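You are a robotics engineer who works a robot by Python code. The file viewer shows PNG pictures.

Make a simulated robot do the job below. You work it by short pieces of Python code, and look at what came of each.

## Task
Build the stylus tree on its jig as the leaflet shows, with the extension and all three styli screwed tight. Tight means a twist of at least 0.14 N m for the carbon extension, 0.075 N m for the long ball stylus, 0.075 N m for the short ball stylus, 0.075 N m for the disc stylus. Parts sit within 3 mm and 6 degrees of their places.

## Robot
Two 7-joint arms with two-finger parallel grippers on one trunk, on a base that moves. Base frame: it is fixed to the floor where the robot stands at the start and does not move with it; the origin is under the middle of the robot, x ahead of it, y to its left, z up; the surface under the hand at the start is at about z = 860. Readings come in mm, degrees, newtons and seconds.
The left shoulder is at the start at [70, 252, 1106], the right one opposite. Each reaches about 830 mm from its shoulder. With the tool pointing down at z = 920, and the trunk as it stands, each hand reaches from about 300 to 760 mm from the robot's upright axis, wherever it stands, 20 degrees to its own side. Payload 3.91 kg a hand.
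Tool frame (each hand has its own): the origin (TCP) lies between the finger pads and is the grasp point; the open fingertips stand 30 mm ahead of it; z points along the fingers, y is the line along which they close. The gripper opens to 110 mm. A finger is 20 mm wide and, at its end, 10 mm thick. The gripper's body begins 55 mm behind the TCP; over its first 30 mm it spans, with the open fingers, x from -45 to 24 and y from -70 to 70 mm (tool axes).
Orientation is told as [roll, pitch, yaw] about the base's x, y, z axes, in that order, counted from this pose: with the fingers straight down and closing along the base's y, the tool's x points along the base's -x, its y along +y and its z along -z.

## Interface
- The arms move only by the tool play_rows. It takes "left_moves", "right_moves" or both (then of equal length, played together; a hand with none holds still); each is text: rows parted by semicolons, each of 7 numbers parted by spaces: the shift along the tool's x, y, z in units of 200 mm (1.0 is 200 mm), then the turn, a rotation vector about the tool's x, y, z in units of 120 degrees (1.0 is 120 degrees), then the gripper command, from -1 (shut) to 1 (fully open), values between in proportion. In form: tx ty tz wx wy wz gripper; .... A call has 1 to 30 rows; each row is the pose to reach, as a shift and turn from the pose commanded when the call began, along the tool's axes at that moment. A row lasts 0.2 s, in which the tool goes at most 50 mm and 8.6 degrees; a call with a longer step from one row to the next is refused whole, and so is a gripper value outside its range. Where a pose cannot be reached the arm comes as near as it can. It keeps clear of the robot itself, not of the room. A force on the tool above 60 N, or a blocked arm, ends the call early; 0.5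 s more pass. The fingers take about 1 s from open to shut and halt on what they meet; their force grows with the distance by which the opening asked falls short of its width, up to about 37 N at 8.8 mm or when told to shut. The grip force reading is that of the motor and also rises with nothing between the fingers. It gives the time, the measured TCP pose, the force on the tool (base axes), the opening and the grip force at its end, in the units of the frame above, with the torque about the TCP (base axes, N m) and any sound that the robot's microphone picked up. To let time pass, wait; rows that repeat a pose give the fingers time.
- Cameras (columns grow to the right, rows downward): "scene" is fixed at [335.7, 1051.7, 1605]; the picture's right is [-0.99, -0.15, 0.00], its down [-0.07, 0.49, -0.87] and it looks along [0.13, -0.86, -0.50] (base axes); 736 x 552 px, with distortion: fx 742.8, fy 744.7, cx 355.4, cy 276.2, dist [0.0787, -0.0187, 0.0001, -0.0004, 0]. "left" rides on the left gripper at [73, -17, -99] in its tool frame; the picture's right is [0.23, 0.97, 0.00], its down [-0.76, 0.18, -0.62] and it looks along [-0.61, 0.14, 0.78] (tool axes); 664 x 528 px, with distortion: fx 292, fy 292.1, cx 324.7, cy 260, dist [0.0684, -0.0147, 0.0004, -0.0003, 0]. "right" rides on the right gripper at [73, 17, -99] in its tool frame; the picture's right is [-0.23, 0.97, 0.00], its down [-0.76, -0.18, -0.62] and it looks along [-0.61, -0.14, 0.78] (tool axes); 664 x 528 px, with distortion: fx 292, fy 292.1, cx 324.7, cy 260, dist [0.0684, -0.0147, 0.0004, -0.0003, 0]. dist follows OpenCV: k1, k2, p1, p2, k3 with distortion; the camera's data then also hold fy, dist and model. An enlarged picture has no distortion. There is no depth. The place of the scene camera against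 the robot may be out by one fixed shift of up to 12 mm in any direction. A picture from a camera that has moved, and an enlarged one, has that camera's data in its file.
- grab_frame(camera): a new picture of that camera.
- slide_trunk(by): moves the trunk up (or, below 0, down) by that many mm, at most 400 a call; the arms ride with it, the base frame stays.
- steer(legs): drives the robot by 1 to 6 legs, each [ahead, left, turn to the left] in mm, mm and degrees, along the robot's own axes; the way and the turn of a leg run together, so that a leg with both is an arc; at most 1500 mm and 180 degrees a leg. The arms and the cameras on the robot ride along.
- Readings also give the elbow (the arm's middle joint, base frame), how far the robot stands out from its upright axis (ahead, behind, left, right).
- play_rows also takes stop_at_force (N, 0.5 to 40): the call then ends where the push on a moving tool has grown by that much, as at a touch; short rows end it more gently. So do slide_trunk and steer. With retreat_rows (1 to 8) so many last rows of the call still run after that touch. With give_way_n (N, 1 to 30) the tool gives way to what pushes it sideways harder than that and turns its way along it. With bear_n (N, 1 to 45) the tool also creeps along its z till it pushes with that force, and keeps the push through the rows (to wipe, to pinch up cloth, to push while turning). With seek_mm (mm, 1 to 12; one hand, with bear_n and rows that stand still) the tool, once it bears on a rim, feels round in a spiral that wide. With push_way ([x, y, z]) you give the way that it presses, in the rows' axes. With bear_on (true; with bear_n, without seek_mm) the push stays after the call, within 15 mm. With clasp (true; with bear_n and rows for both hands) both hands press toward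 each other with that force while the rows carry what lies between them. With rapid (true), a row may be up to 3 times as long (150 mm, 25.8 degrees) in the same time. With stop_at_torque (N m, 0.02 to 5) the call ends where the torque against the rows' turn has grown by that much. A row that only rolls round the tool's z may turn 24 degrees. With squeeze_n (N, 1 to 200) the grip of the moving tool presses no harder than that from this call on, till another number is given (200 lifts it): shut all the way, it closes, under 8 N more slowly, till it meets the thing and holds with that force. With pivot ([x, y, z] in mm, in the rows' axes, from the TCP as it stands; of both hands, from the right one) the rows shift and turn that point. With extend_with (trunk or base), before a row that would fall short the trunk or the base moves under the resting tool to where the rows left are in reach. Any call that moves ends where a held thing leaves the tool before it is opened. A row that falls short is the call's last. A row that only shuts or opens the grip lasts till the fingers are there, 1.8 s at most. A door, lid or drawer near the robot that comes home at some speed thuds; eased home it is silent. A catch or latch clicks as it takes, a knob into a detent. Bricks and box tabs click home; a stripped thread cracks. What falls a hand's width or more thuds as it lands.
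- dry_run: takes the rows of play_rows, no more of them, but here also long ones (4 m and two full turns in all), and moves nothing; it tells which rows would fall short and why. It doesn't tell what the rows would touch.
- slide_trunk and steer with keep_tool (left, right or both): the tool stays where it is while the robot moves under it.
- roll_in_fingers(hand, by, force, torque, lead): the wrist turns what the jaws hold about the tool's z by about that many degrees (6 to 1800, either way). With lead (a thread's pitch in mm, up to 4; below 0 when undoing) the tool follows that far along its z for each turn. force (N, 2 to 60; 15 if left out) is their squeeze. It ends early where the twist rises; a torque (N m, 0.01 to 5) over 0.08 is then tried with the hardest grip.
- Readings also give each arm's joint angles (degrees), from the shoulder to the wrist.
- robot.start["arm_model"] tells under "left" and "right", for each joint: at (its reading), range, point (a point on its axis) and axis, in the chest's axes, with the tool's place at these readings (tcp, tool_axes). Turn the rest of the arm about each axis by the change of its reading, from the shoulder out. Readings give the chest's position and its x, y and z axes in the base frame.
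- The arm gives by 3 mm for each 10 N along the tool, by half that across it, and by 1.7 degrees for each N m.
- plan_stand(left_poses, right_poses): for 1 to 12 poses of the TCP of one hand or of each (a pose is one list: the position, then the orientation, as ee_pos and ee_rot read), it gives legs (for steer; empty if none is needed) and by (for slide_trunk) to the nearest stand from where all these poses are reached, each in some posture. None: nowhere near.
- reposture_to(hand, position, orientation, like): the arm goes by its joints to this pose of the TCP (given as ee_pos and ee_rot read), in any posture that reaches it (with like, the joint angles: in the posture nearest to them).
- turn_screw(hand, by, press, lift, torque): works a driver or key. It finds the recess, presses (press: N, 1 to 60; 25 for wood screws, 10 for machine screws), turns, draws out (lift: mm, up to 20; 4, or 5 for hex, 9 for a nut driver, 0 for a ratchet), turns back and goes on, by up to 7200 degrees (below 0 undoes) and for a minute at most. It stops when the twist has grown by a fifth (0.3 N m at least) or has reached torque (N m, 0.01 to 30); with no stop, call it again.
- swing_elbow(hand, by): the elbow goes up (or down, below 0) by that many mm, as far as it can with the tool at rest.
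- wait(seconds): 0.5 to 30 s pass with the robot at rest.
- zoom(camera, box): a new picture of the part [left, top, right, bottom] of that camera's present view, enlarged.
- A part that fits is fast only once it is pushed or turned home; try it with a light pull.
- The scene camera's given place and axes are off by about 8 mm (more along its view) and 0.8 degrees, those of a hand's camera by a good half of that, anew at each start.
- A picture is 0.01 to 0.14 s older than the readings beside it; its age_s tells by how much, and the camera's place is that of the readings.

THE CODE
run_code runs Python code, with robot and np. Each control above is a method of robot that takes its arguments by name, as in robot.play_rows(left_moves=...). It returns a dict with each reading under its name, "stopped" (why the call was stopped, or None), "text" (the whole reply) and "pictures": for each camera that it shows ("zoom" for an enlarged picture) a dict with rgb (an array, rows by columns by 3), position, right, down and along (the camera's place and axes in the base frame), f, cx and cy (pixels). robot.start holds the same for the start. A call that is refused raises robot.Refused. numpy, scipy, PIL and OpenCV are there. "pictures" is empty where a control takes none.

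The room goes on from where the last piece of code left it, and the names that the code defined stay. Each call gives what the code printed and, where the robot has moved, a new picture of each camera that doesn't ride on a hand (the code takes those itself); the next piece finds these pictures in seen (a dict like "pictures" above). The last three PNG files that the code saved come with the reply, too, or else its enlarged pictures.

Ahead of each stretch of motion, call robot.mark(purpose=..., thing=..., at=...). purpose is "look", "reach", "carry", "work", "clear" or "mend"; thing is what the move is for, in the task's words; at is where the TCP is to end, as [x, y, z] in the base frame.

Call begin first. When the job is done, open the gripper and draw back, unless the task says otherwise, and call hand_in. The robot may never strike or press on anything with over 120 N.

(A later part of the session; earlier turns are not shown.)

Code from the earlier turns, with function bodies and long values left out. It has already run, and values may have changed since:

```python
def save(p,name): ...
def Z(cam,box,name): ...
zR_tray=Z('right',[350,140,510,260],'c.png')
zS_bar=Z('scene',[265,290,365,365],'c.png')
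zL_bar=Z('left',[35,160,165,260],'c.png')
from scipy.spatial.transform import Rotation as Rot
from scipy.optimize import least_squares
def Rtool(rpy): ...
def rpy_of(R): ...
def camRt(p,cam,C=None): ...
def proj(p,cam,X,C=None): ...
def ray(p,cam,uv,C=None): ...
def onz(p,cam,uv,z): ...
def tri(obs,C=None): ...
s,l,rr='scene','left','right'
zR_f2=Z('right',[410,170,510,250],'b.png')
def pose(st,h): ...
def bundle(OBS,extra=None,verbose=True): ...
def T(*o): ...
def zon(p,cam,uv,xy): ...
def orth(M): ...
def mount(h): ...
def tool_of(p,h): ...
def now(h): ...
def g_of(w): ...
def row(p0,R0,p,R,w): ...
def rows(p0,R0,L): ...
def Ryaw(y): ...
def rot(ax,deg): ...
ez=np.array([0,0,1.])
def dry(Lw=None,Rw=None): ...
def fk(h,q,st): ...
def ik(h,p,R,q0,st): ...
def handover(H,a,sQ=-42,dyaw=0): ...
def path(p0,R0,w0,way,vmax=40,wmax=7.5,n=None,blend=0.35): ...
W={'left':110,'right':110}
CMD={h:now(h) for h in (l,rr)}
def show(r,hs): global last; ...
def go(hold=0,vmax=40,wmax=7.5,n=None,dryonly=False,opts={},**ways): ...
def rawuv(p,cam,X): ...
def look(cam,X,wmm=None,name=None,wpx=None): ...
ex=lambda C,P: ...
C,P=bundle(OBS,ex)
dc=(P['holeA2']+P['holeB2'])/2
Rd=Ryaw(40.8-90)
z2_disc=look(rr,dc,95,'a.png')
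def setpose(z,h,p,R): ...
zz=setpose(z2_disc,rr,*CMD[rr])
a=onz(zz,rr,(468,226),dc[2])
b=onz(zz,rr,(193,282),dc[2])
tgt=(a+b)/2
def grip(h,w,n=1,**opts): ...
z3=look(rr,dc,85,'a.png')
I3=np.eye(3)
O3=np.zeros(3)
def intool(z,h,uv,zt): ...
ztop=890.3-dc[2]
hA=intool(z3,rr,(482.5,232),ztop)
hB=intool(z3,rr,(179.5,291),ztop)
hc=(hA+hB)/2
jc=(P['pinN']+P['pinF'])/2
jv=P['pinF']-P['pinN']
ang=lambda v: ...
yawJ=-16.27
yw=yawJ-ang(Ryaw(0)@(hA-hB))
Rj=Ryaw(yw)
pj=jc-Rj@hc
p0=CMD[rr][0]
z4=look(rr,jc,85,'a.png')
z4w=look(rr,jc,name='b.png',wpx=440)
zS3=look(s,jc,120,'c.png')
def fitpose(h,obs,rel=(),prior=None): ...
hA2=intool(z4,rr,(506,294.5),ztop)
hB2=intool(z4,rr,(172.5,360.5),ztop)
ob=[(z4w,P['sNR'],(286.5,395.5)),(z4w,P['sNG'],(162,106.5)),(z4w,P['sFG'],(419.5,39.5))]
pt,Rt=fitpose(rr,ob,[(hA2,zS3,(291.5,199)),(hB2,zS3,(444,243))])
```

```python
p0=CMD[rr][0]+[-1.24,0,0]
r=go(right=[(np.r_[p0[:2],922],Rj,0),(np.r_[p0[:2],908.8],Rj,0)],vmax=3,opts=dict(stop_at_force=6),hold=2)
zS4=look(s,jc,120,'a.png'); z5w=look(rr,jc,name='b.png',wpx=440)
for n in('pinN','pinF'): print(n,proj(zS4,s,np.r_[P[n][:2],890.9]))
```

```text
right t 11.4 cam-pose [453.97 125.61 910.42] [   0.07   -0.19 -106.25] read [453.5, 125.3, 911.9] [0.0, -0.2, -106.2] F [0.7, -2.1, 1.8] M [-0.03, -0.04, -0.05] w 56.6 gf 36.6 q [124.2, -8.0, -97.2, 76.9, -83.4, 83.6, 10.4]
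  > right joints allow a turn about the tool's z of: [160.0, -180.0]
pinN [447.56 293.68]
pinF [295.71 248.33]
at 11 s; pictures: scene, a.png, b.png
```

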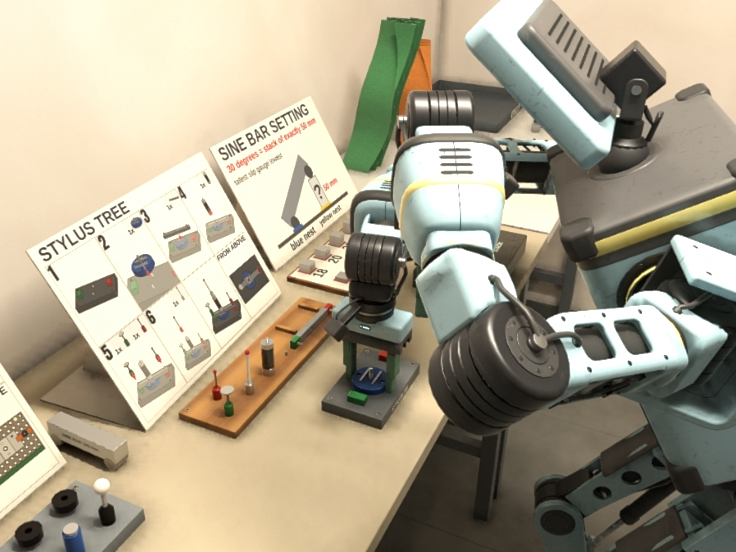

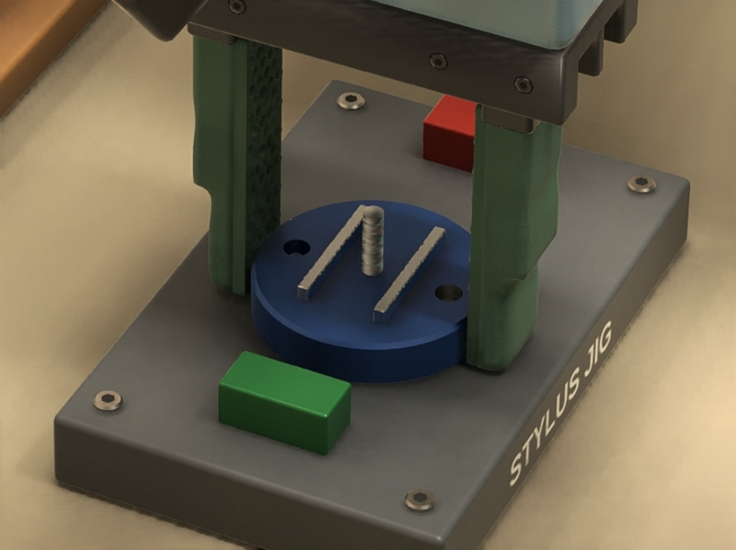

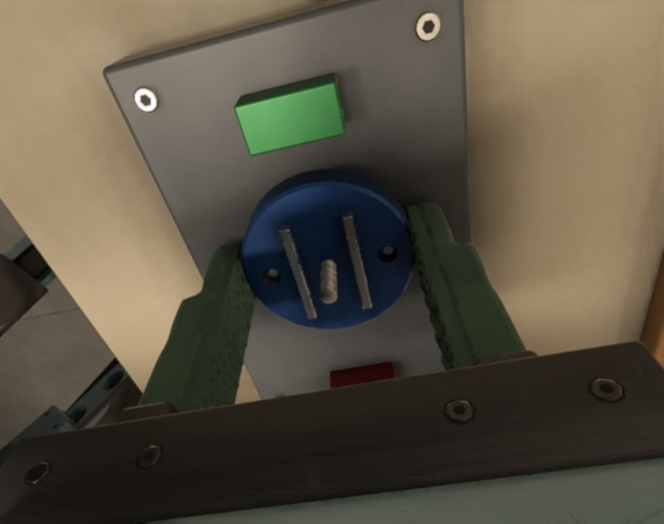

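```python
barGn=tri([(zS_bar,s,(219,380)),(zR_f2,rr,(476,156))]); barRn=P['barRn']; print(barGn,barRn,np.linalg.norm(barGn-barRn),ang(barGn-barRn)-90)
yawT=ang(barGn-barRn)-90
uT=np.array([np.cos(np.radians(yawT)),np.sin(np.radians(yawT)),0]); vT=np.array([-uT[1],uT[0],0])
t,d=ray(zS_bar,s,(342,286)); hf=t+d*((barGn-t)@uT)/(d@uT); print('hole face',hf,(barGn-hf)@vT,(barRn-hf)@vT)
hole=hf+5*uT; RP=Ryaw(yawT-90); pP=hole+24*vT; pP[2]=904.5
Hh=np.array([520,10,975.]); pl,Rl,pr,Rr=handover(Hh,38,sQ=-44,dyaw=24)
print(pl,rpy_of(Rl),pr,rpy_of(Rr))
sb=pr-65*Rr[:,2]
CMD[rr]=(np.r_[p0[:2],908.8],Rj)
robot.mark(purpose='clear',thing='blue disc on the jig',at=[float(x) for x in sb])
r=grip(rr,72)
p0=CMD[rr][0]
r=go(right=[(p0+[0,0,38],Rj,72),(sb,Rr,36)],vmax=35)
zS5=look(s,hole,170,'a.png'); print(proj(zS5,s,barGn),proj(zS5,s,barRn))
zS6=look(s,jc,120,'b.png')
```

```text
[593.2   48.11 889.59] [554.83 -80.37 889.38] 134.089382080485 -16.6304579396771
hole face [576.93  -6.38 881.39] 56.87318959739328 -77.21602899246555
[531.03  35.63 993.21] [-38.    -0.   -82.63] [508.45 -35.86 988.54] [ 52.     0.   -82.63]
right t 12.0 cam-pose [453.67 126.34 910.06] [   0.01    0.03 -106.16] read [453.9, 125.1, 909.4] [0.0, -0.1, -106.2] F [-1.4, 0.3, 2.0] M [0.01, -0.07, 0.02] w 72.6 gf 0.6 q [124.2, -8.1, -97.2, 76.9, -83.4, 83.5, 10.5]
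  > right joints allow a turn about the tool's z of: [160.0, -180.0]
right t 14.7 cam-pose [ 457.39  -42.06 1029.48] [ 52.14  -0.11 -82.51] read [457.2, -43.6, 1029.3] [52.1, 0.0, -82.7] F [0.0, 0.1, 0.4] M [0.0, -0.01, 0.02] w 37.4 gf 0.1 q [147.4, 22.1, -106.3, 133.7, -125.8, 82.8, 21.0]
  > right joints allow a turn about the tool's z of: [180.0, -200.0]
[278.76 367.8 ] [521.09 123.22]
at 15 s; pictures: scene, a.png, b.png
```

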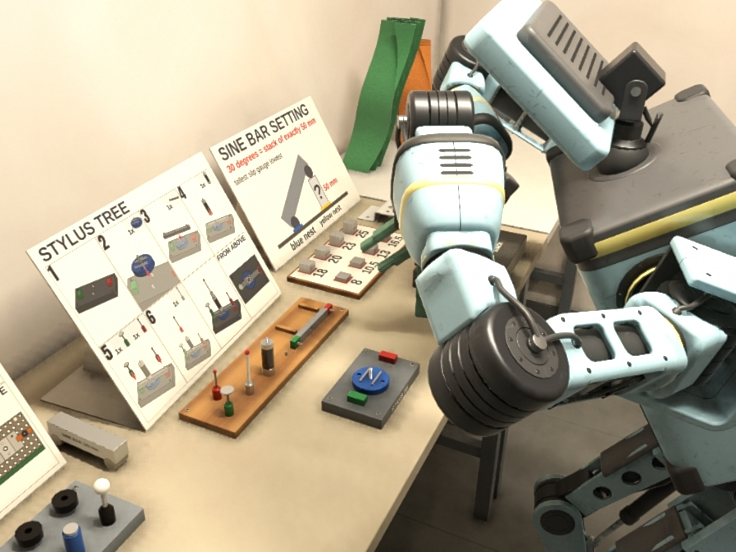

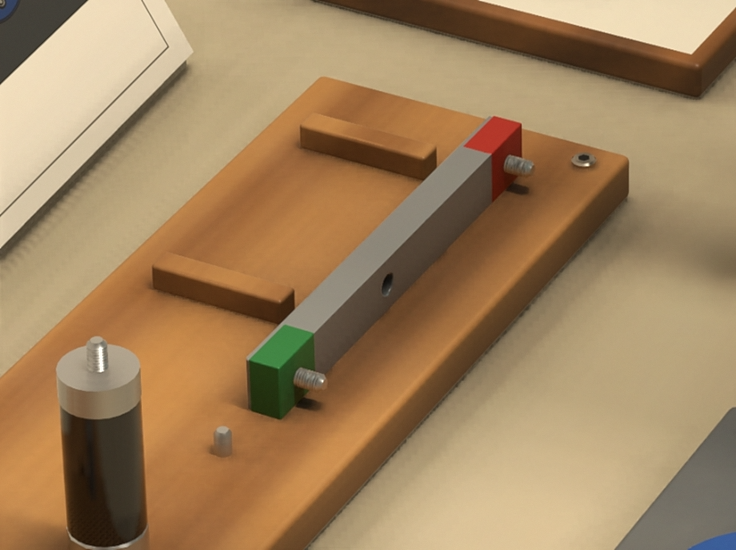

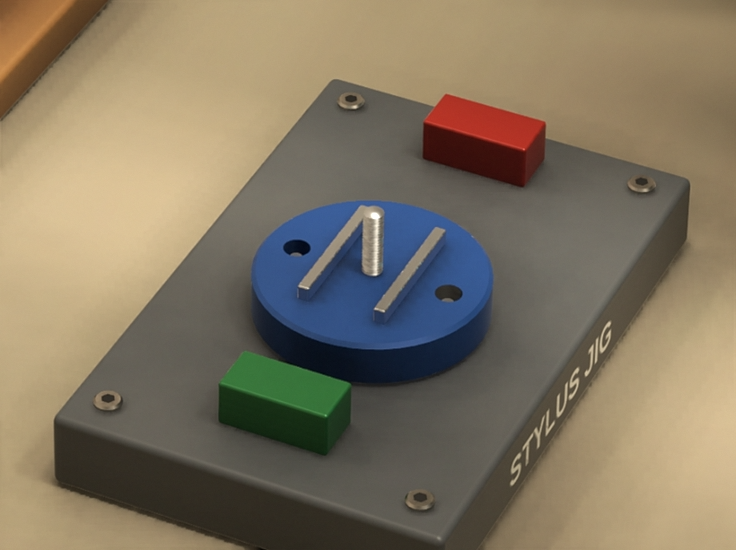

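```python
def bs(X): return np.array([(X-hole)@vT,(X-hole)@uT,X[2]])
print('rib',bs(onz(zS_bar,s,(76,264),880.7)),bs(onz(zS_bar,s,(236,292),880.7)),bs(onz(zS_bar,s,(222,305),880.7)))
print('studs',bs(tri([(zS_bar,s,(271,397)),(zR_f2,rr,(431,103))])),bs(tri([(zS_bar,s,(506,154)),(zR_tray,rr,(165,180)),(zL_bar,l,(194,208))])))
# leaflet plane from its corners
zs=Z('scene',[10,130,330,440],'c.png')
pP=hole+33*vT; pP[2]=906
robot.mark(purpose='reach',thing='crossbar lying on its side on the tray',at=[float(x) for x in pP])
r=go(left=[(np.array([565,95,1030.]),Ryaw(-78),50),(pP+[0,0,60],RP,28),(pP+[0,0,22],RP,26)],vmax=35)
zl1=look(l,hole+33*vT,110,'a.png'); zl1w=look(l,hole+60*vT,name='b.png',wpx=664)
zS7=look(s,hole+33*vT+[0,0,10],130,'c.png')
zz=setpose(zl1,l,*CMD[l]); print(proj(zz,l,P['spare']),proj(zz,l,barGn),proj(zz,l,hf))
```

```text
rib [ 19.27  56.07 880.7 ] [ 12.54  16.44 880.7 ] [ 18.77  16.63 880.7 ]
studs [ 47.61 -12.79 881.77] [-68.19 -12.9  881.86]
left t 18.7 cam-pose [592.03  24.43 929.08] [  -0.19    0.05 -106.37] read [592.9, 23.2, 928.1] [-0.2, 0.0, -106.3] F [-0.5, -0.3, -0.1] M [0.01, 0.03, 0.03] w 25.1 gf 0.1 q [120.3, 7.7, -89.3, 65.3, 90.6, -91.3, -48.7]
  > left joints allow a turn about the tool's z of: [120.0, -220.0]
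[414.93 -20.81] [341.54 130.02] [271.93 412.23]
at 19 s; pictures: scene, a.png, b.png, c.png
```

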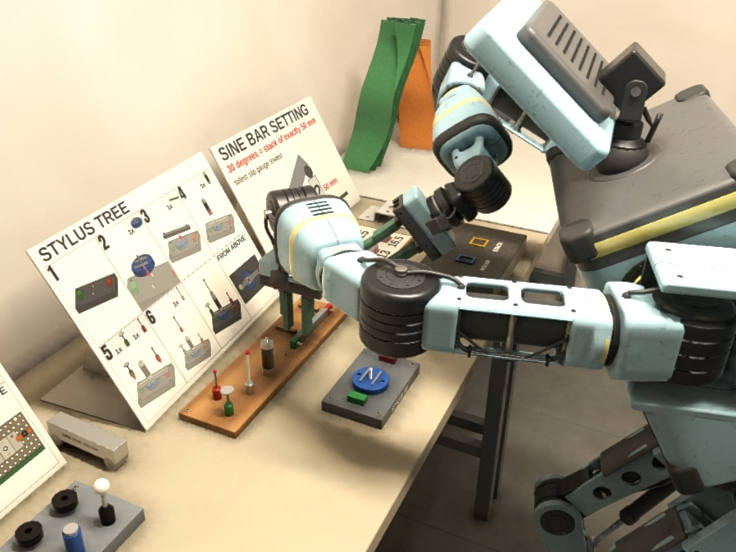

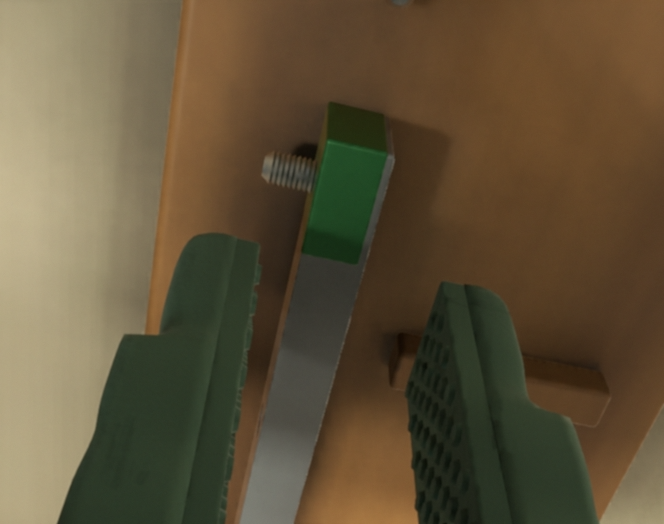

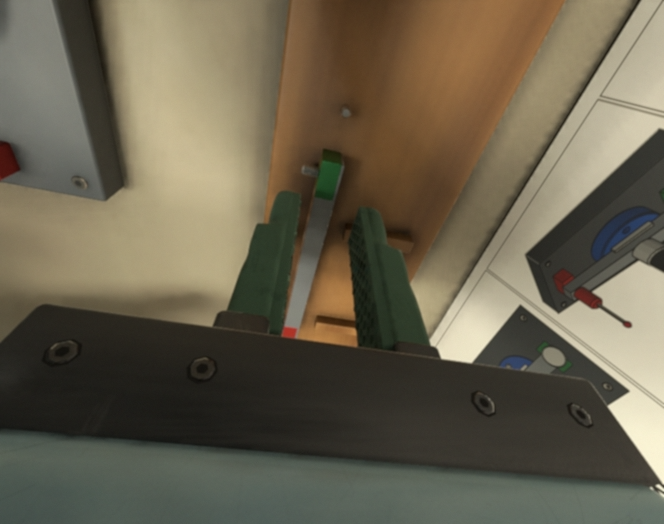

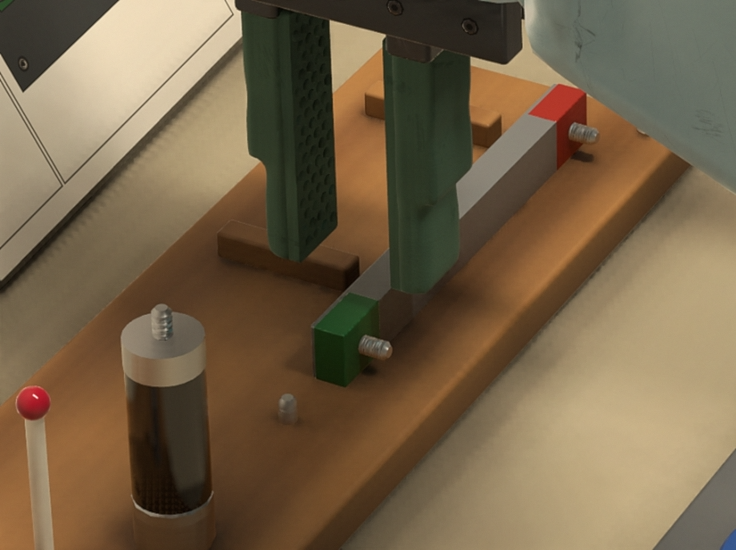

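```python
zt=928-889.5
print('corner near',intool(zl1,l,(326,138),zt),'far',intool(zl1,l,(395,155),zt),'edge near',intool(zl1,l,(241,520),zt),'edge far',intool(zl1,l,(295,520),zt))
print('stud',intool(zl1,l,(285,189),zt+8),intool(zl1,l,(287,154),zt+8),'rib',intool(zl1,l,(611,396),928-880.7),intool(zl1,l,(400,351),928-880.7))
p,R=CMD[l]
for x in(-10,10):
    for y in(-12.5,12.5): print(x,y,proj(zS7,s,p+R@[x,y,28]),proj(setpose(zl1,l,O3,I3),l,np.array([x*.96,y,28])))
pt,Rt=fitpose(l,[(zl1w,P['sFR'],(80,182)),(zl1w,P['spare'],(347,113)),(zl1,barGn,(326,138))])
```

```text
corner near [22.24 -6.87 38.5 ] far [22.06  3.24 38.5 ] edge near [-53.42  -6.73  38.5 ] edge far [-51.07   3.27  38.5 ]
stud [ 10.01 -10.81  46.5 ] [ 15.55 -11.57  46.5 ] rib [-15.84  54.48  47.3 ] [-15.19  14.55  47.3 ]
-10 -12.5 [432.85 243.5 ] [243.63 356.12]
-10 12.5 [349.31 219.64] [402.37 386.77]
10 -12.5 [394.85 281.93] [265.91 243.64]
10 12.5 [310.55 257.48] [437.88 279.82]
pose offset [2.22 1.36 0.85 0.01 0.05 0.12] res [-0.06  0.91 -2.   -1.46  1.15  0.28]
at 19 s; pictures: none, as the robot has not moved
```

```python
p,R=CMD[l]; q=p+R@[-2.4,-1.8,0]
r=go(left=[(np.r_[q[:2],920],RP,26),(np.r_[q[:2],905.5],RP,22)],vmax=8)
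assert abs(r['left_force'][2])<4
r=grip(l,0)
zl2=look(l,hole+33*vT,110,'a.png')
zS7=look(s,hole+33*vT+[0,0,10],130,'b.png')
```

```text
left t 20.2 cam-pose [589.58  21.42 905.21] [  -0.16    0.11 -106.32] read [588.2, 23.0, 906.9] [-0.2, 0.0, -106.3] F [0.1, 0.2, -0.8] M [-0.02, 0.02, 0.03] w 22.1 gf 0.1 q [118.3, 7.8, -89.9, 66.1, 89.1, -89.7, -47.9]
  > left joints allow a turn about the tool's z of: [120.0, -220.0]
left t 20.7 cam-pose [589.58  21.38 905.24] [  -0.15    0.09 -106.32] read [588.2, 23.0, 906.8] [-0.1, 0.0, -106.3] F [0.2, -0.3, -0.8] M [-0.01, -0.02, 0.02] w 8.9 gf 37.8 q [118.3, 7.8, -89.9, 66.1, 89.1, -89.7, -47.9]
  > left joints allow a turn about the tool's z of: [120.0, -220.0]
at 21 s; pictures: scene, a.png, b.png
```

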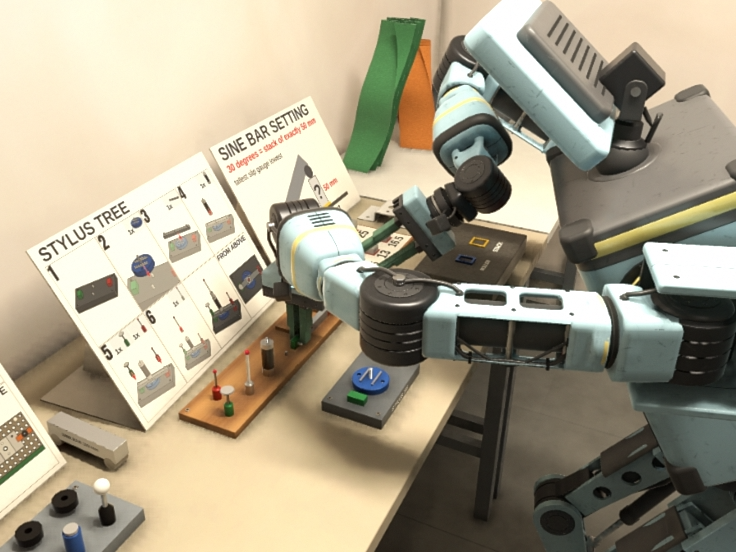

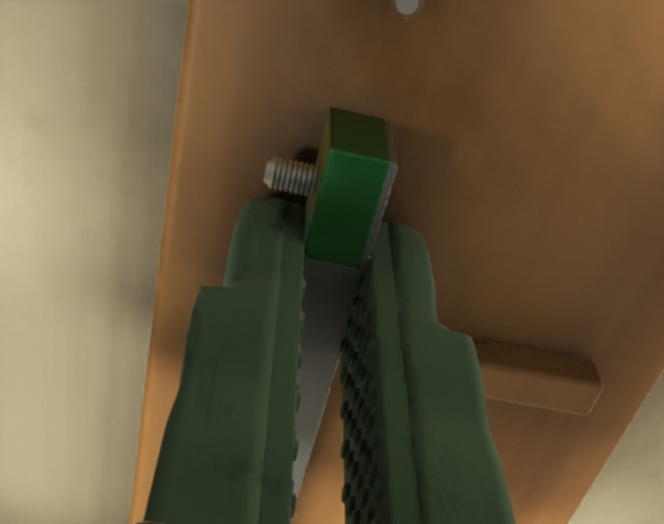

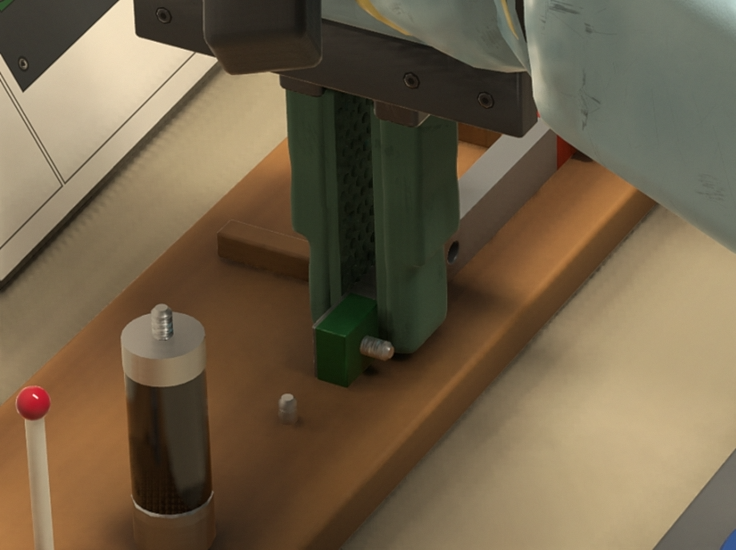

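```python
pP=hole+32.4*vT+24.8*ez
pl,Rl,pr,Rr=handover(Hh,38,sQ=-44,dyaw=24)
robot.mark(purpose='carry',thing='crossbar, to pass it to the right hand with its studs up',at=[float(x) for x in pl])
p,R=CMD[l]
r=go(left=[(p+[0,0,35],RP,0),(pl,Rl,0)],vmax=25,wmax=6.5)
zh1=look(rr,Hh+[0,-10,0],170,'a.png')
zS8=look(s,Hh,170,'b.png')
zl3=look(l,pl+Rl@[0,0,25],110,'c.png')
zz=setpose(zh1,rr,*CMD[rr]); print([proj(zz,rr,Hh+Rr@[a,0,-5]) for a in(0,47.6,-68.2)],[proj(zS8,s,Hh+Rr@[a,0,-5]) for a in(0,47.6,-68.2)])
```

```text
left t 23.1 cam-pose [531.87  43.64 995.6 ] [-37.93  -0.29 -82.46] read [531.1, 44.9, 995.3] [-37.9, -0.3, -82.5] F [-0.3, -0.7, -0.8] M [0.07, -0.03, 0.01] w 8.9 gf 36.9 q [125.1, 4.5, -94.2, 47.7, 128.0, -113.7, -32.5]
  > left joints allow a turn about the tool's z of: [140.0, -220.0]
[array([327.61, 211.28]), array([265.49, -43.76]), array([387.66, 457.85])] [array([388.61, 267.98]), array([379.36, 367.04]), array([400.81, 137.26])]
at 23 s; pictures: scene, a.png, b.png, c.png
```

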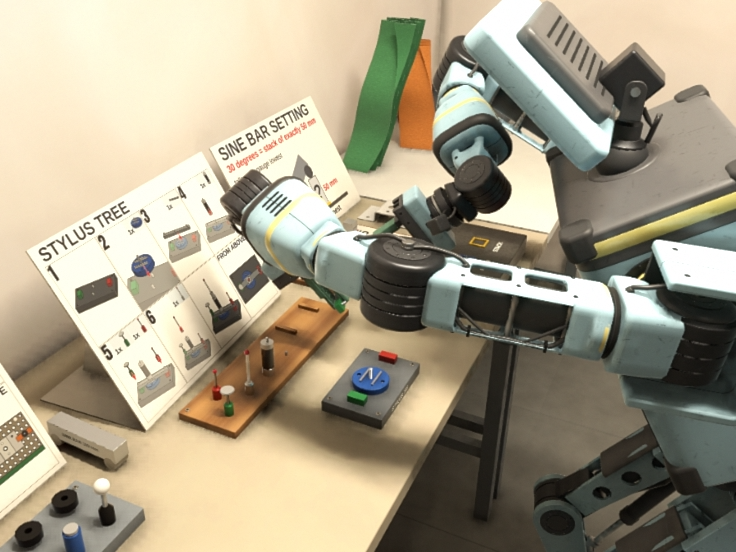

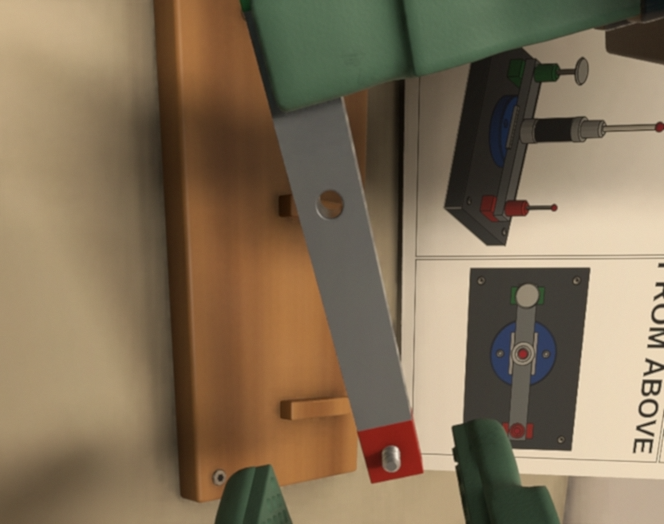

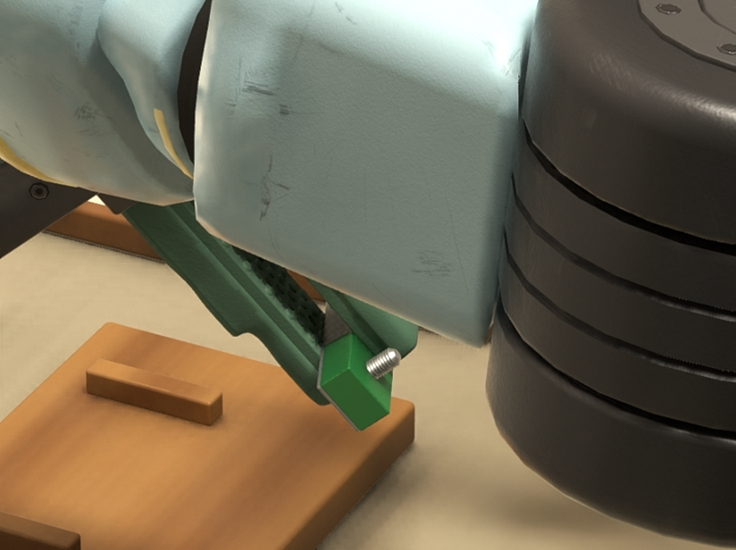

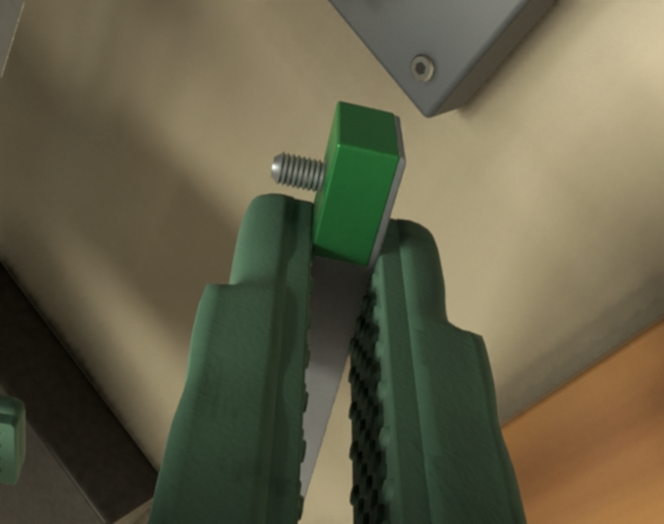

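```python
zt=65+22-5
for uv in[(330,204.5),(372,484),(423,471),(273,115),(342,98),(358,432),(413,420)]: print(uv,intool(zh1,rr,uv,zt))
f=robot.grab_frame(camera=rr)['pictures'][rr]; save(np.ascontiguousarray(np.rot90(f['rgb'])),'a.png')
z=robot.zoom(camera=rr,box=[330,40,530,250])['pictures']['zoom']; save(np.ascontiguousarray(np.rot90(z['rgb'])),'b.png')
z=robot.zoom(camera=rr,box=[430,0,664,250])['pictures']['zoom']; save(np.ascontiguousarray(np.rot90(z['rgb'])),'c.png')
```

```text
(330, 204.5) [45.29  0.93 82.  ]
(372, 484) [-31.86  -6.5   82.  ]
(423, 471) [-30.94   9.36  82.  ]
(273, 115) [65.59 -6.74 82.  ]
(342, 98) [65.21  8.97 82.  ]
(358, 432) [-14.04  -6.55  82.  ]
(413, 420) [-13.94   9.59  82.  ]
at 23 s; pictures: a.png, b.png, c.png
```

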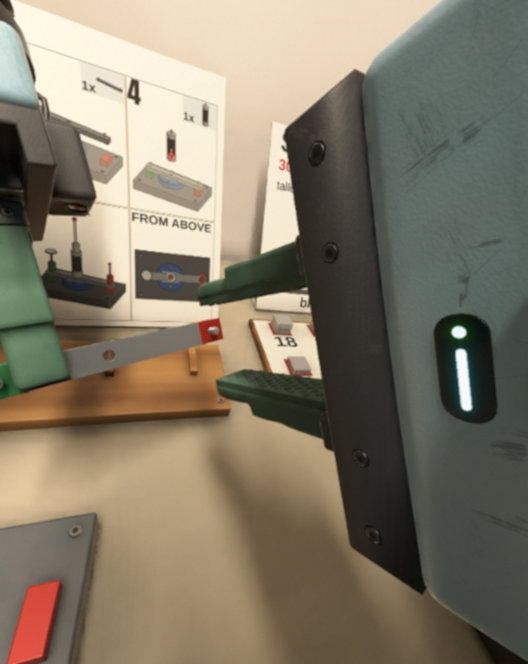

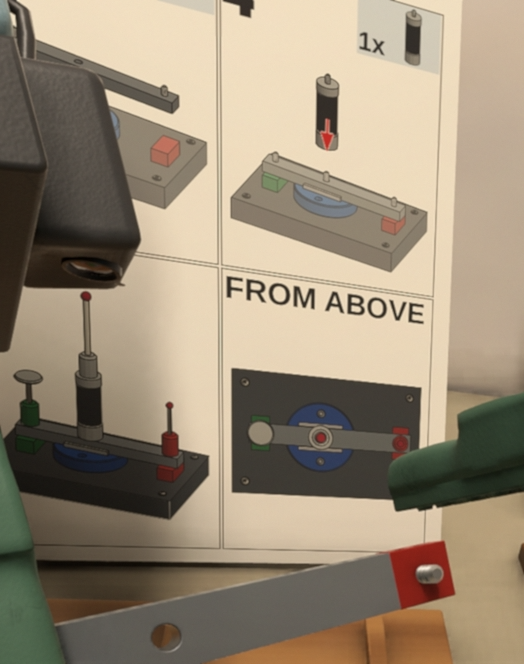

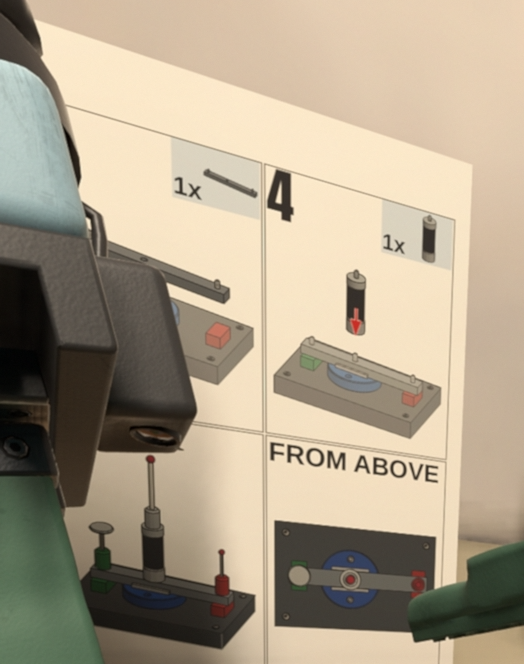

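```python
p,R=CMD[rr]; q=p+R@[1.8,1.4,66.5]
robot.mark(purpose='reach',thing='crossbar held by the left hand',at=[float(x) for x in q])
r=go(right=[(q,R,30)],vmax=20)
assert r is not None and np.linalg.norm(r['right_force'])<5
zh2=look(rr,Hh+[0,-15,0],150,'a.png')
zz=setpose(zh2,rr,O3,I3); print([proj(zz,rr,np.array(x)) for x in([43.5,0,15.5],[0,-8,15.5],[0,8,15.5],[-33.5,-8,15.5],[-33.5,8,15.5])]); print(r['left_ee_pos'],r['left_force'])
```

```text
right t 24.5 cam-pose [510.72 -33.52 989.61] [ 51.98  -0.13 -82.75] read [511.4, -34.7, 988.0] [51.9, -0.1, -82.7] F [0.6, 0.4, 0.2] M [0.03, -0.01, 0.01] w 30.3 gf 0.0 q [141.6, 20.2, -111.7, 124.2, -133.3, 76.8, 18.3]
  > right joints allow a turn about the tool's z of: [200.0, -210.0]
[array([325.71, 186.19]), array([342.57, 368.36]), array([406.24, 355.9 ]), array([373.17, 465.03]), array([429.52, 455.33])]
[531.2, 44.8, 995.0] [-0.3, 0.2, -1.8]
at 25 s; pictures: scene, a.png
```

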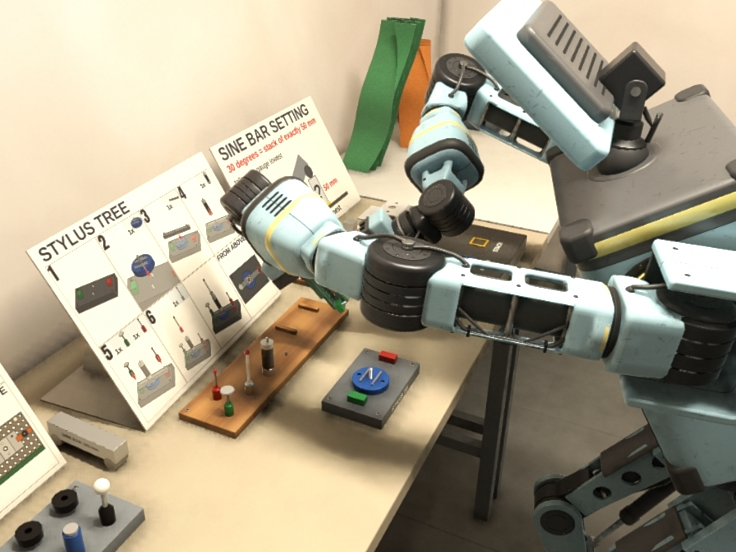

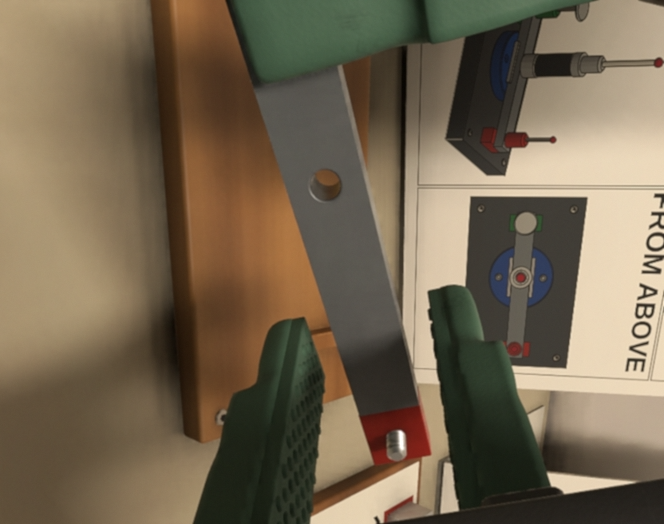

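```python
r=grip(rr,0); print(r['left_force'],r['left_wrist_torque'])
assert 13<r['right_width']<17 and r['right_grasp_force']>30
ext=P['exttop'].copy()
robot.mark(purpose='clear',thing='crossbar, now in the right hand',at=[float(ext[0]),float(ext[1]),1000.])
r=grip(l,30); print(r['right_force'],r['right_wrist_torque'])
zh3=look(rr,Hh+[0,-15,0],150,'a.png')
zS9=look(s,Hh,170,'b.png')
zf=robot.zoom(camera=s,box=[0,120,430,442])['pictures']['zoom']; save(zf,'c.png')
```

```text
right t 25.3 cam-pose [510.65 -33.37 989.89] [ 52.01  -0.09 -82.74] read [511.4, -34.6, 988.3] [52.0, -0.2, -82.6] F [0.9, -0.5, 0.1] M [0.04, -0.01, -0.03] w 15.3 gf 37.0 q [141.6, 20.2, -111.7, 124.2, -133.3, 76.8, 18.3]
  > right joints allow a turn about the tool's z of: [200.0, -210.0]
[-0.6, -0.1, -1.0] [0.03, 0.0, -0.01]
left t 25.9 cam-pose [532.04  43.57 995.18] [-37.91  -0.29 -82.51] read [531.2, 44.8, 994.9] [-37.9, -0.3, -82.5] F [0.2, -0.5, 1.1] M [0.01, 0.0, -0.04] w 30.0 gf 0.1 q [124.9, 4.4, -94.2, 47.6, 127.9, -113.6, -32.6]
  > left joints allow a turn about the tool's z of: [140.0, -220.0]
[-0.2, -1.4, 0.4] [-0.02, -0.02, 0.02]
at 26 s; pictures: scene, a.png, b.png, c.png
```

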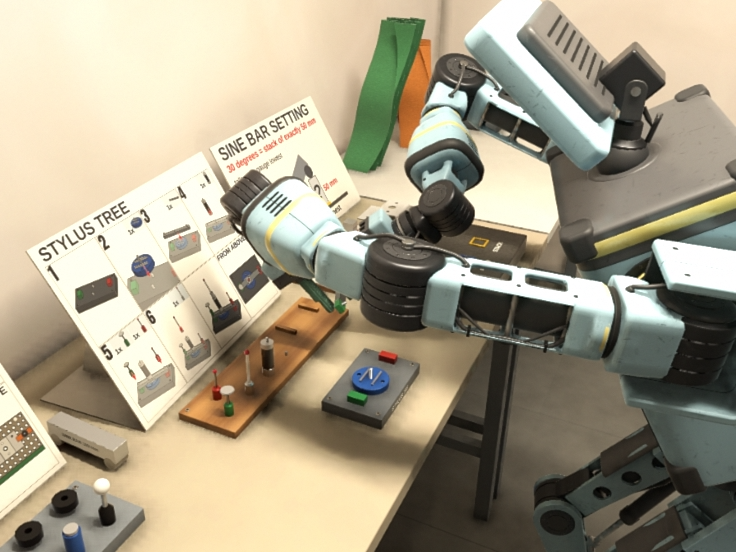

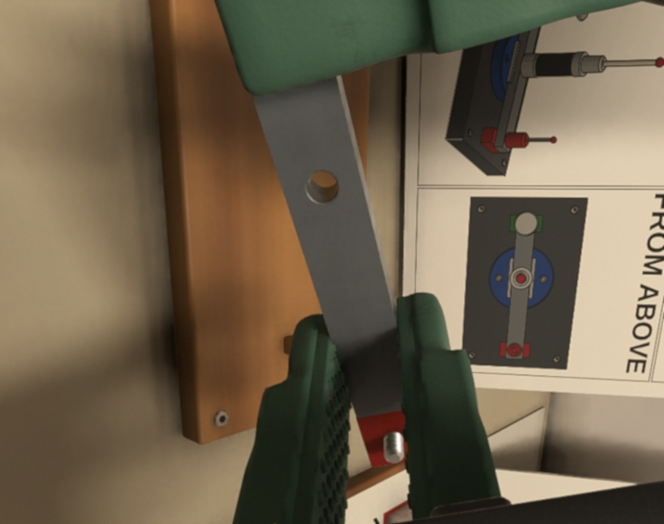

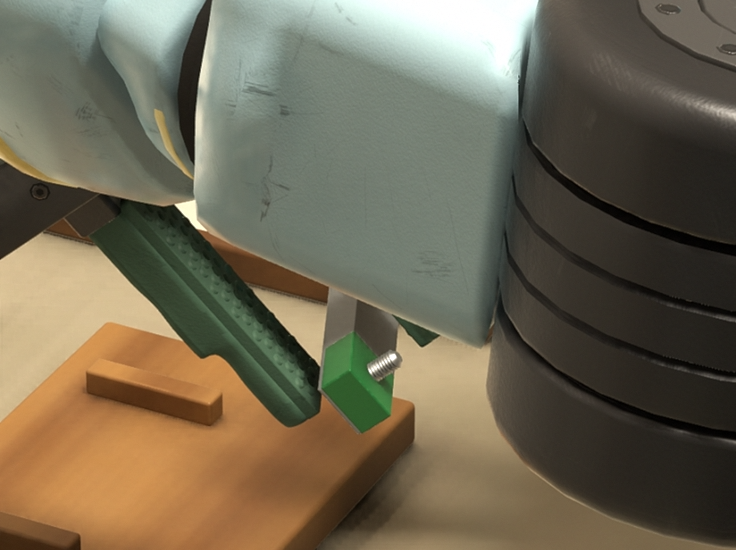

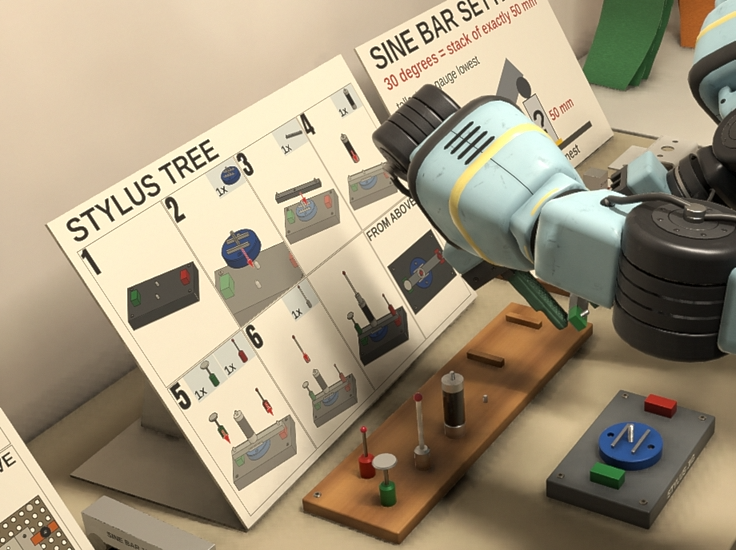

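```python
bl=onz(zf,s,(248,528),861); br=onz(zf,s,(478,297),861); print(bs(bl),bs(br),ang(bl-br)-90)
t,d=ray(zf,s,(49,221)); vv=(bl-br)/np.linalg.norm(bl-br); tl=t+d*((bl-t)@vv)/(d@vv); print(bs(tl),[ (n,bs(P[n])) for n in('exttop','long','short','dsty')])
hT=intool(zh3,rr,(321.5,186.5),15.5); e1=intool(zh3,rr,(254,97),15.5); e2=intool(zh3,rr,(371,468),15.5); print(hT,e1,e2,ang(e1-e2))
Rj=Ryaw(yawJ-90); pj=jc-Rj@hT+[-0.8,0,0]
p,R=CMD[l]
LL=path(p,R,30,[(p-32*R[:,2],R,30),(np.r_[ext[:2],1005],RP,38)],vmax=22,wmax=6.5)
LR=path(*CMD[rr],0,[(np.r_[pj[:2],962],Rj,0),(np.r_[pj[:2],942.5],Rj,0)],vmax=20,wmax=6)
LR=[(*CMD[rr],0)]*5+LR; LL=LL+[LL[-1]]*(len(LR)-len(LL))
def play2(LL,LR,**o):
    kw=dict(left_moves=rows(*CMD[l],LL),right_moves=rows(*CMD[rr],LR))
    d=robot.dry_run(**kw); print(d['text'])
    if 'every row is in reach' not in d['text']: return
    r=robot.play_rows(**kw,**o)
    for h,L in((l,LL),(rr,LR)): CMD[h]=now(h) if r['stopped'] else L[-1][:2]; W[h]=L[-1][2]
    show(r,[l,rr]); return r
# model clearance of left forearm to right hand axis
ql,_,ptl=ik(l,*LL[-1][:2],np.array(last['left_joint angles']),last)
seg=[ptl[3]+(ptl[5]-ptl[3])*k for k in np.linspace(0,1,20)]
print('clear',min(np.linalg.norm(x-np.r_[pj[:2],zz_]) for x in seg for zz_ in range(1000,1160,10)),ptl[3])
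print(robot.dry_run(left_moves=rows(*CMD[l],LL+[LL[-1]]),right_moves=rows(*CMD[rr],LR+[(np.r_[pj[:2],916],Rj,0)]))['text'])
```

```text
[310.92  96.65 861.  ] [-107.65  119.7   861.  ] -13.478199185573658
[ 319.13  245.66 1124.2 ] [('exttop', array([131.3 ,   0.62, 933.44])), ('long', array([186.17,   0.31, 948.73])), ('short', array([217.98,  37.74, 922.6 ])), ('dsty', array([240.88,  -0.16, 917.76]))]
[43.73 -0.58 15.5 ] [62.1  -8.21 15.5 ] [-33.81  -8.44  15.5 ] 0.1371598206209266
clear 149.23020120599287 [ 388.31  321.11 1178.39]
every row is in reach
at 26 s; pictures: scene
```

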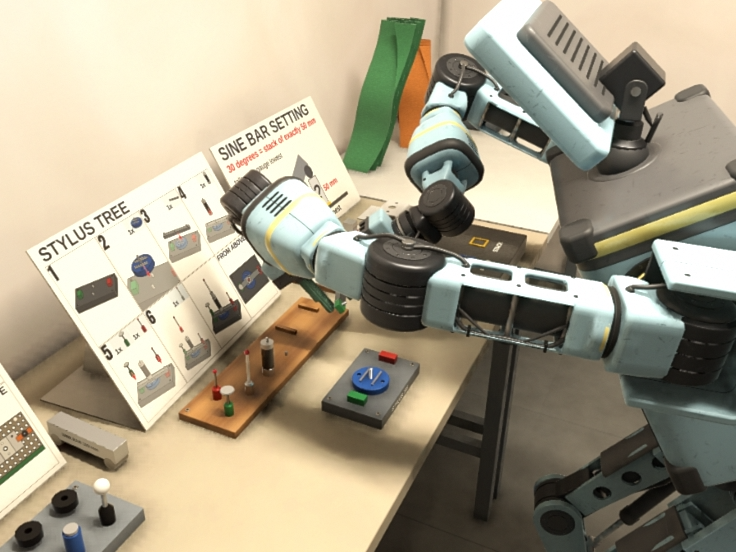

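```python
robot.mark(purpose='carry',thing='crossbar onto the stud of the blue disc',at=[float(pj[0]),float(pj[1]),916.5])
r=play2(LL,LR)
zb1=look(rr,jc+[0,0,28],60,'a.png'); zb1w=look(rr,jc+[0,0,0],name='b.png',wpx=520)
zS10=look(s,jc+[0,0,20],130,'c.png')
for n in('sNR','sFR','sNG','sFG','pinN','pinF'): print(n,proj(setpose(zb1w,rr,*CMD[rr]),rr,P[n]))
```

```text
every row is in reach
left t 29.7 cam-pose [ 620.9   117.28 1006.67] [   0.12    0.05 -106.33] read [620.5, 118.3, 1005.9] [0.0, 0.0, -106.3] F [0.3, 0.9, -0.6] M [-0.02, 0.0, -0.01] w 36.3 gf 0.1 q [142.5, 13.8, -117.7, 64.2, 119.9, -81.8, -63.7]
right t 29.7 cam-pose [443.07  82.1  943.06] [  -0.04    0.12 -106.13] read [442.4, 81.5, 942.1] [-0.1, 0.1, -106.2] F [-0.3, -0.7, -0.4] M [-0.06, -0.01, 0.02] w 15.3 gf 36.7 q [128.7, 0.2, -96.0, 88.5, -80.3, 84.2, 13.5]
  > left joints allow a turn about the tool's z of: [110.0, -240.0]
  > right joints allow a turn about the tool's z of: [170.0, -180.0]
sNR [297.45 309.95]
sFR [445.48 281.06]
sNG [167.54 -14.71]
sFG [408.27 -94.04]
pinN [283.1  163.46]
pinF [380.92 138.94]
at 30 s; pictures: scene, a.png, b.png, c.png
```

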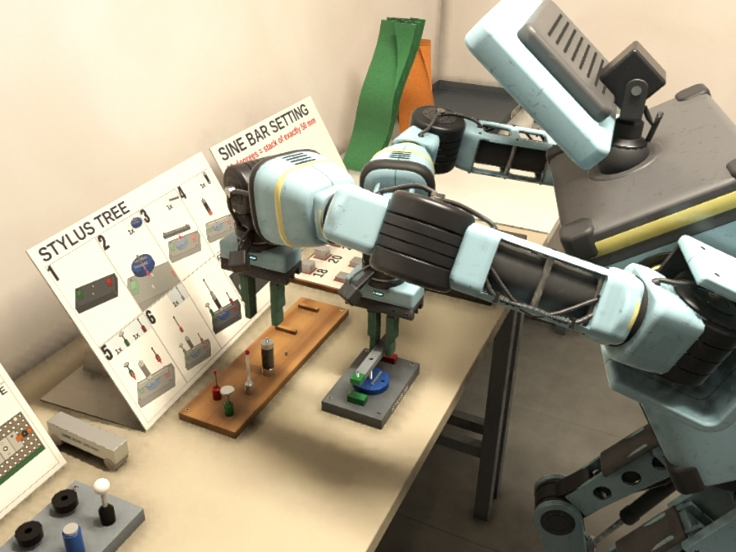

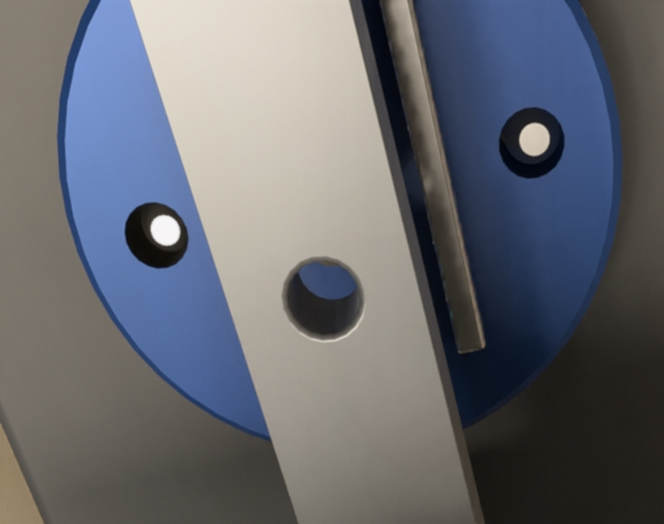

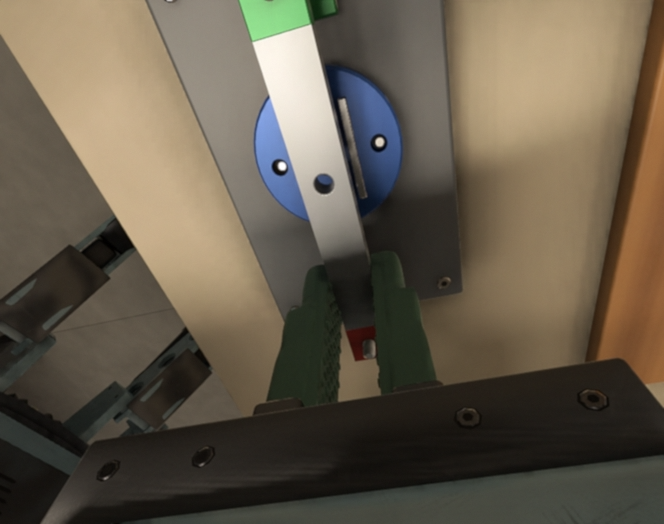

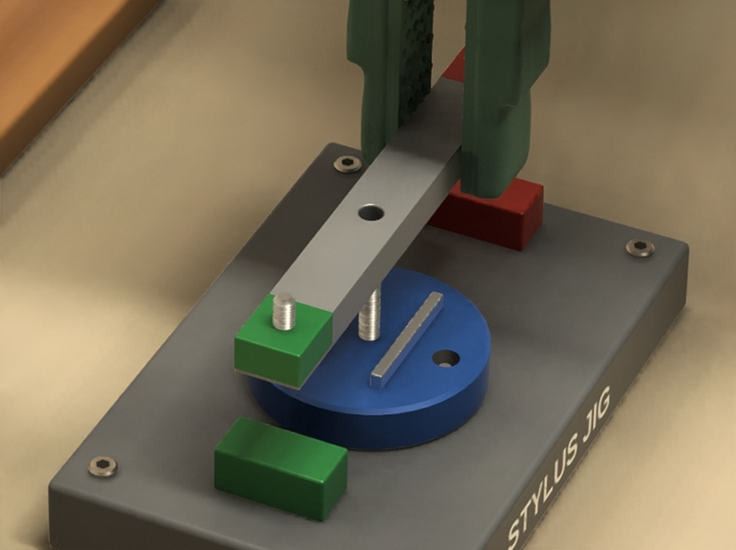

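```python
pt,Rt=fitpose(rr,[(zb1,P['pinN'],(165.5,230)),(zb1,P['pinF'],(534.5,139.5)),(zb1w,P['sFR'],(445,283))])
zz=setpose(zb1,rr,pt,Rt)
hw,res=T((zz,rr,(323.5,299)),(zS10,s,(371,212))); print('bar hole',hw,res,Rt.T@(hw-pt))
dN,res=T((zz,rr,(156.5,235)),(zS10,s,(446,358.5))); print(dN,res); dF=onz(zz,rr,(532,143),dN[2]); stud=(dN+dF)/2; print('stud',stud,ang(dF-dN),'offset',hw-stud)
print('bar dir',ang(onz(zz,rr,(130,0),hw[2])-onz(zz,rr,(298,523),hw[2]))-90)
vJ=np.array([-np.sin(np.radians(yawJ)),np.cos(np.radians(yawJ)),0]); uJ=np.array([vJ[1],-vJ[0],0])
print('green stud base z',zon(zS10,s,(284,325),hw+47.9*vJ), 'green corner',zon(zS10,s,(234,339),hw+56.9*vJ+8*uJ))
print('stud base',proj(zS10,s,stud))
```

```text
pose offset [ 0.84  0.57 -0.37  0.02  0.01  0.01] res [ 0.01  0.65  0.31 -0.69 -0.74 -0.01]
bar hole [454.95 124.63 927.24] [2.1, 0.7] [43.68 -0.48 14.9 ]
[435.34 130.26 891.33] [0.4, 0.2]
stud [454.56 124.6  891.33] -16.415708645916023 offset [ 0.39  0.03 35.9 ]
bar dir -16.108896412000576
green stud base z (np.float64(926.9), 0.39) green corner (np.float64(926.4), 0.21)
stud base [368.88 335.41]
at 30 s; pictures: none, as the robot has not moved
```

```python
p,R=CMD[rr]; R2=rot(ez,-0.25)@R; q=p+R@hT-R2@hT+[-0.39,-0.03,0]
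r=go(right=[(np.r_[q[:2],938],R2,0),(np.r_[q[:2],915.4],R2,0)],vmax=3.5,opts=dict(stop_at_force=6),hold=2)
zS11=look(s,jc+[0,0,20],130,'a.png'); zb2=look(rr,jc+[0,0,13],70,'b.png')
print(proj(zS11,s,stud+[0,0,10]))
```

```text
right t 32.3 cam-pose [441.17  83.54 917.66] [  -0.04    0.12 -106.64] read [441.4, 82.5, 918.0] [0.1, 0.1, -106.7] F [0.5, -1.5, 3.0] M [-0.02, 0.0, -0.03] w 15.3 gf 36.4 q [126.5, -0.1, -97.9, 88.6, -82.5, 82.2, 14.4]
  > right joints allow a turn about the tool's z of: [160.0, -180.0]
[369.74 301.51]
at 32 s; pictures: scene, a.png, b.png
```

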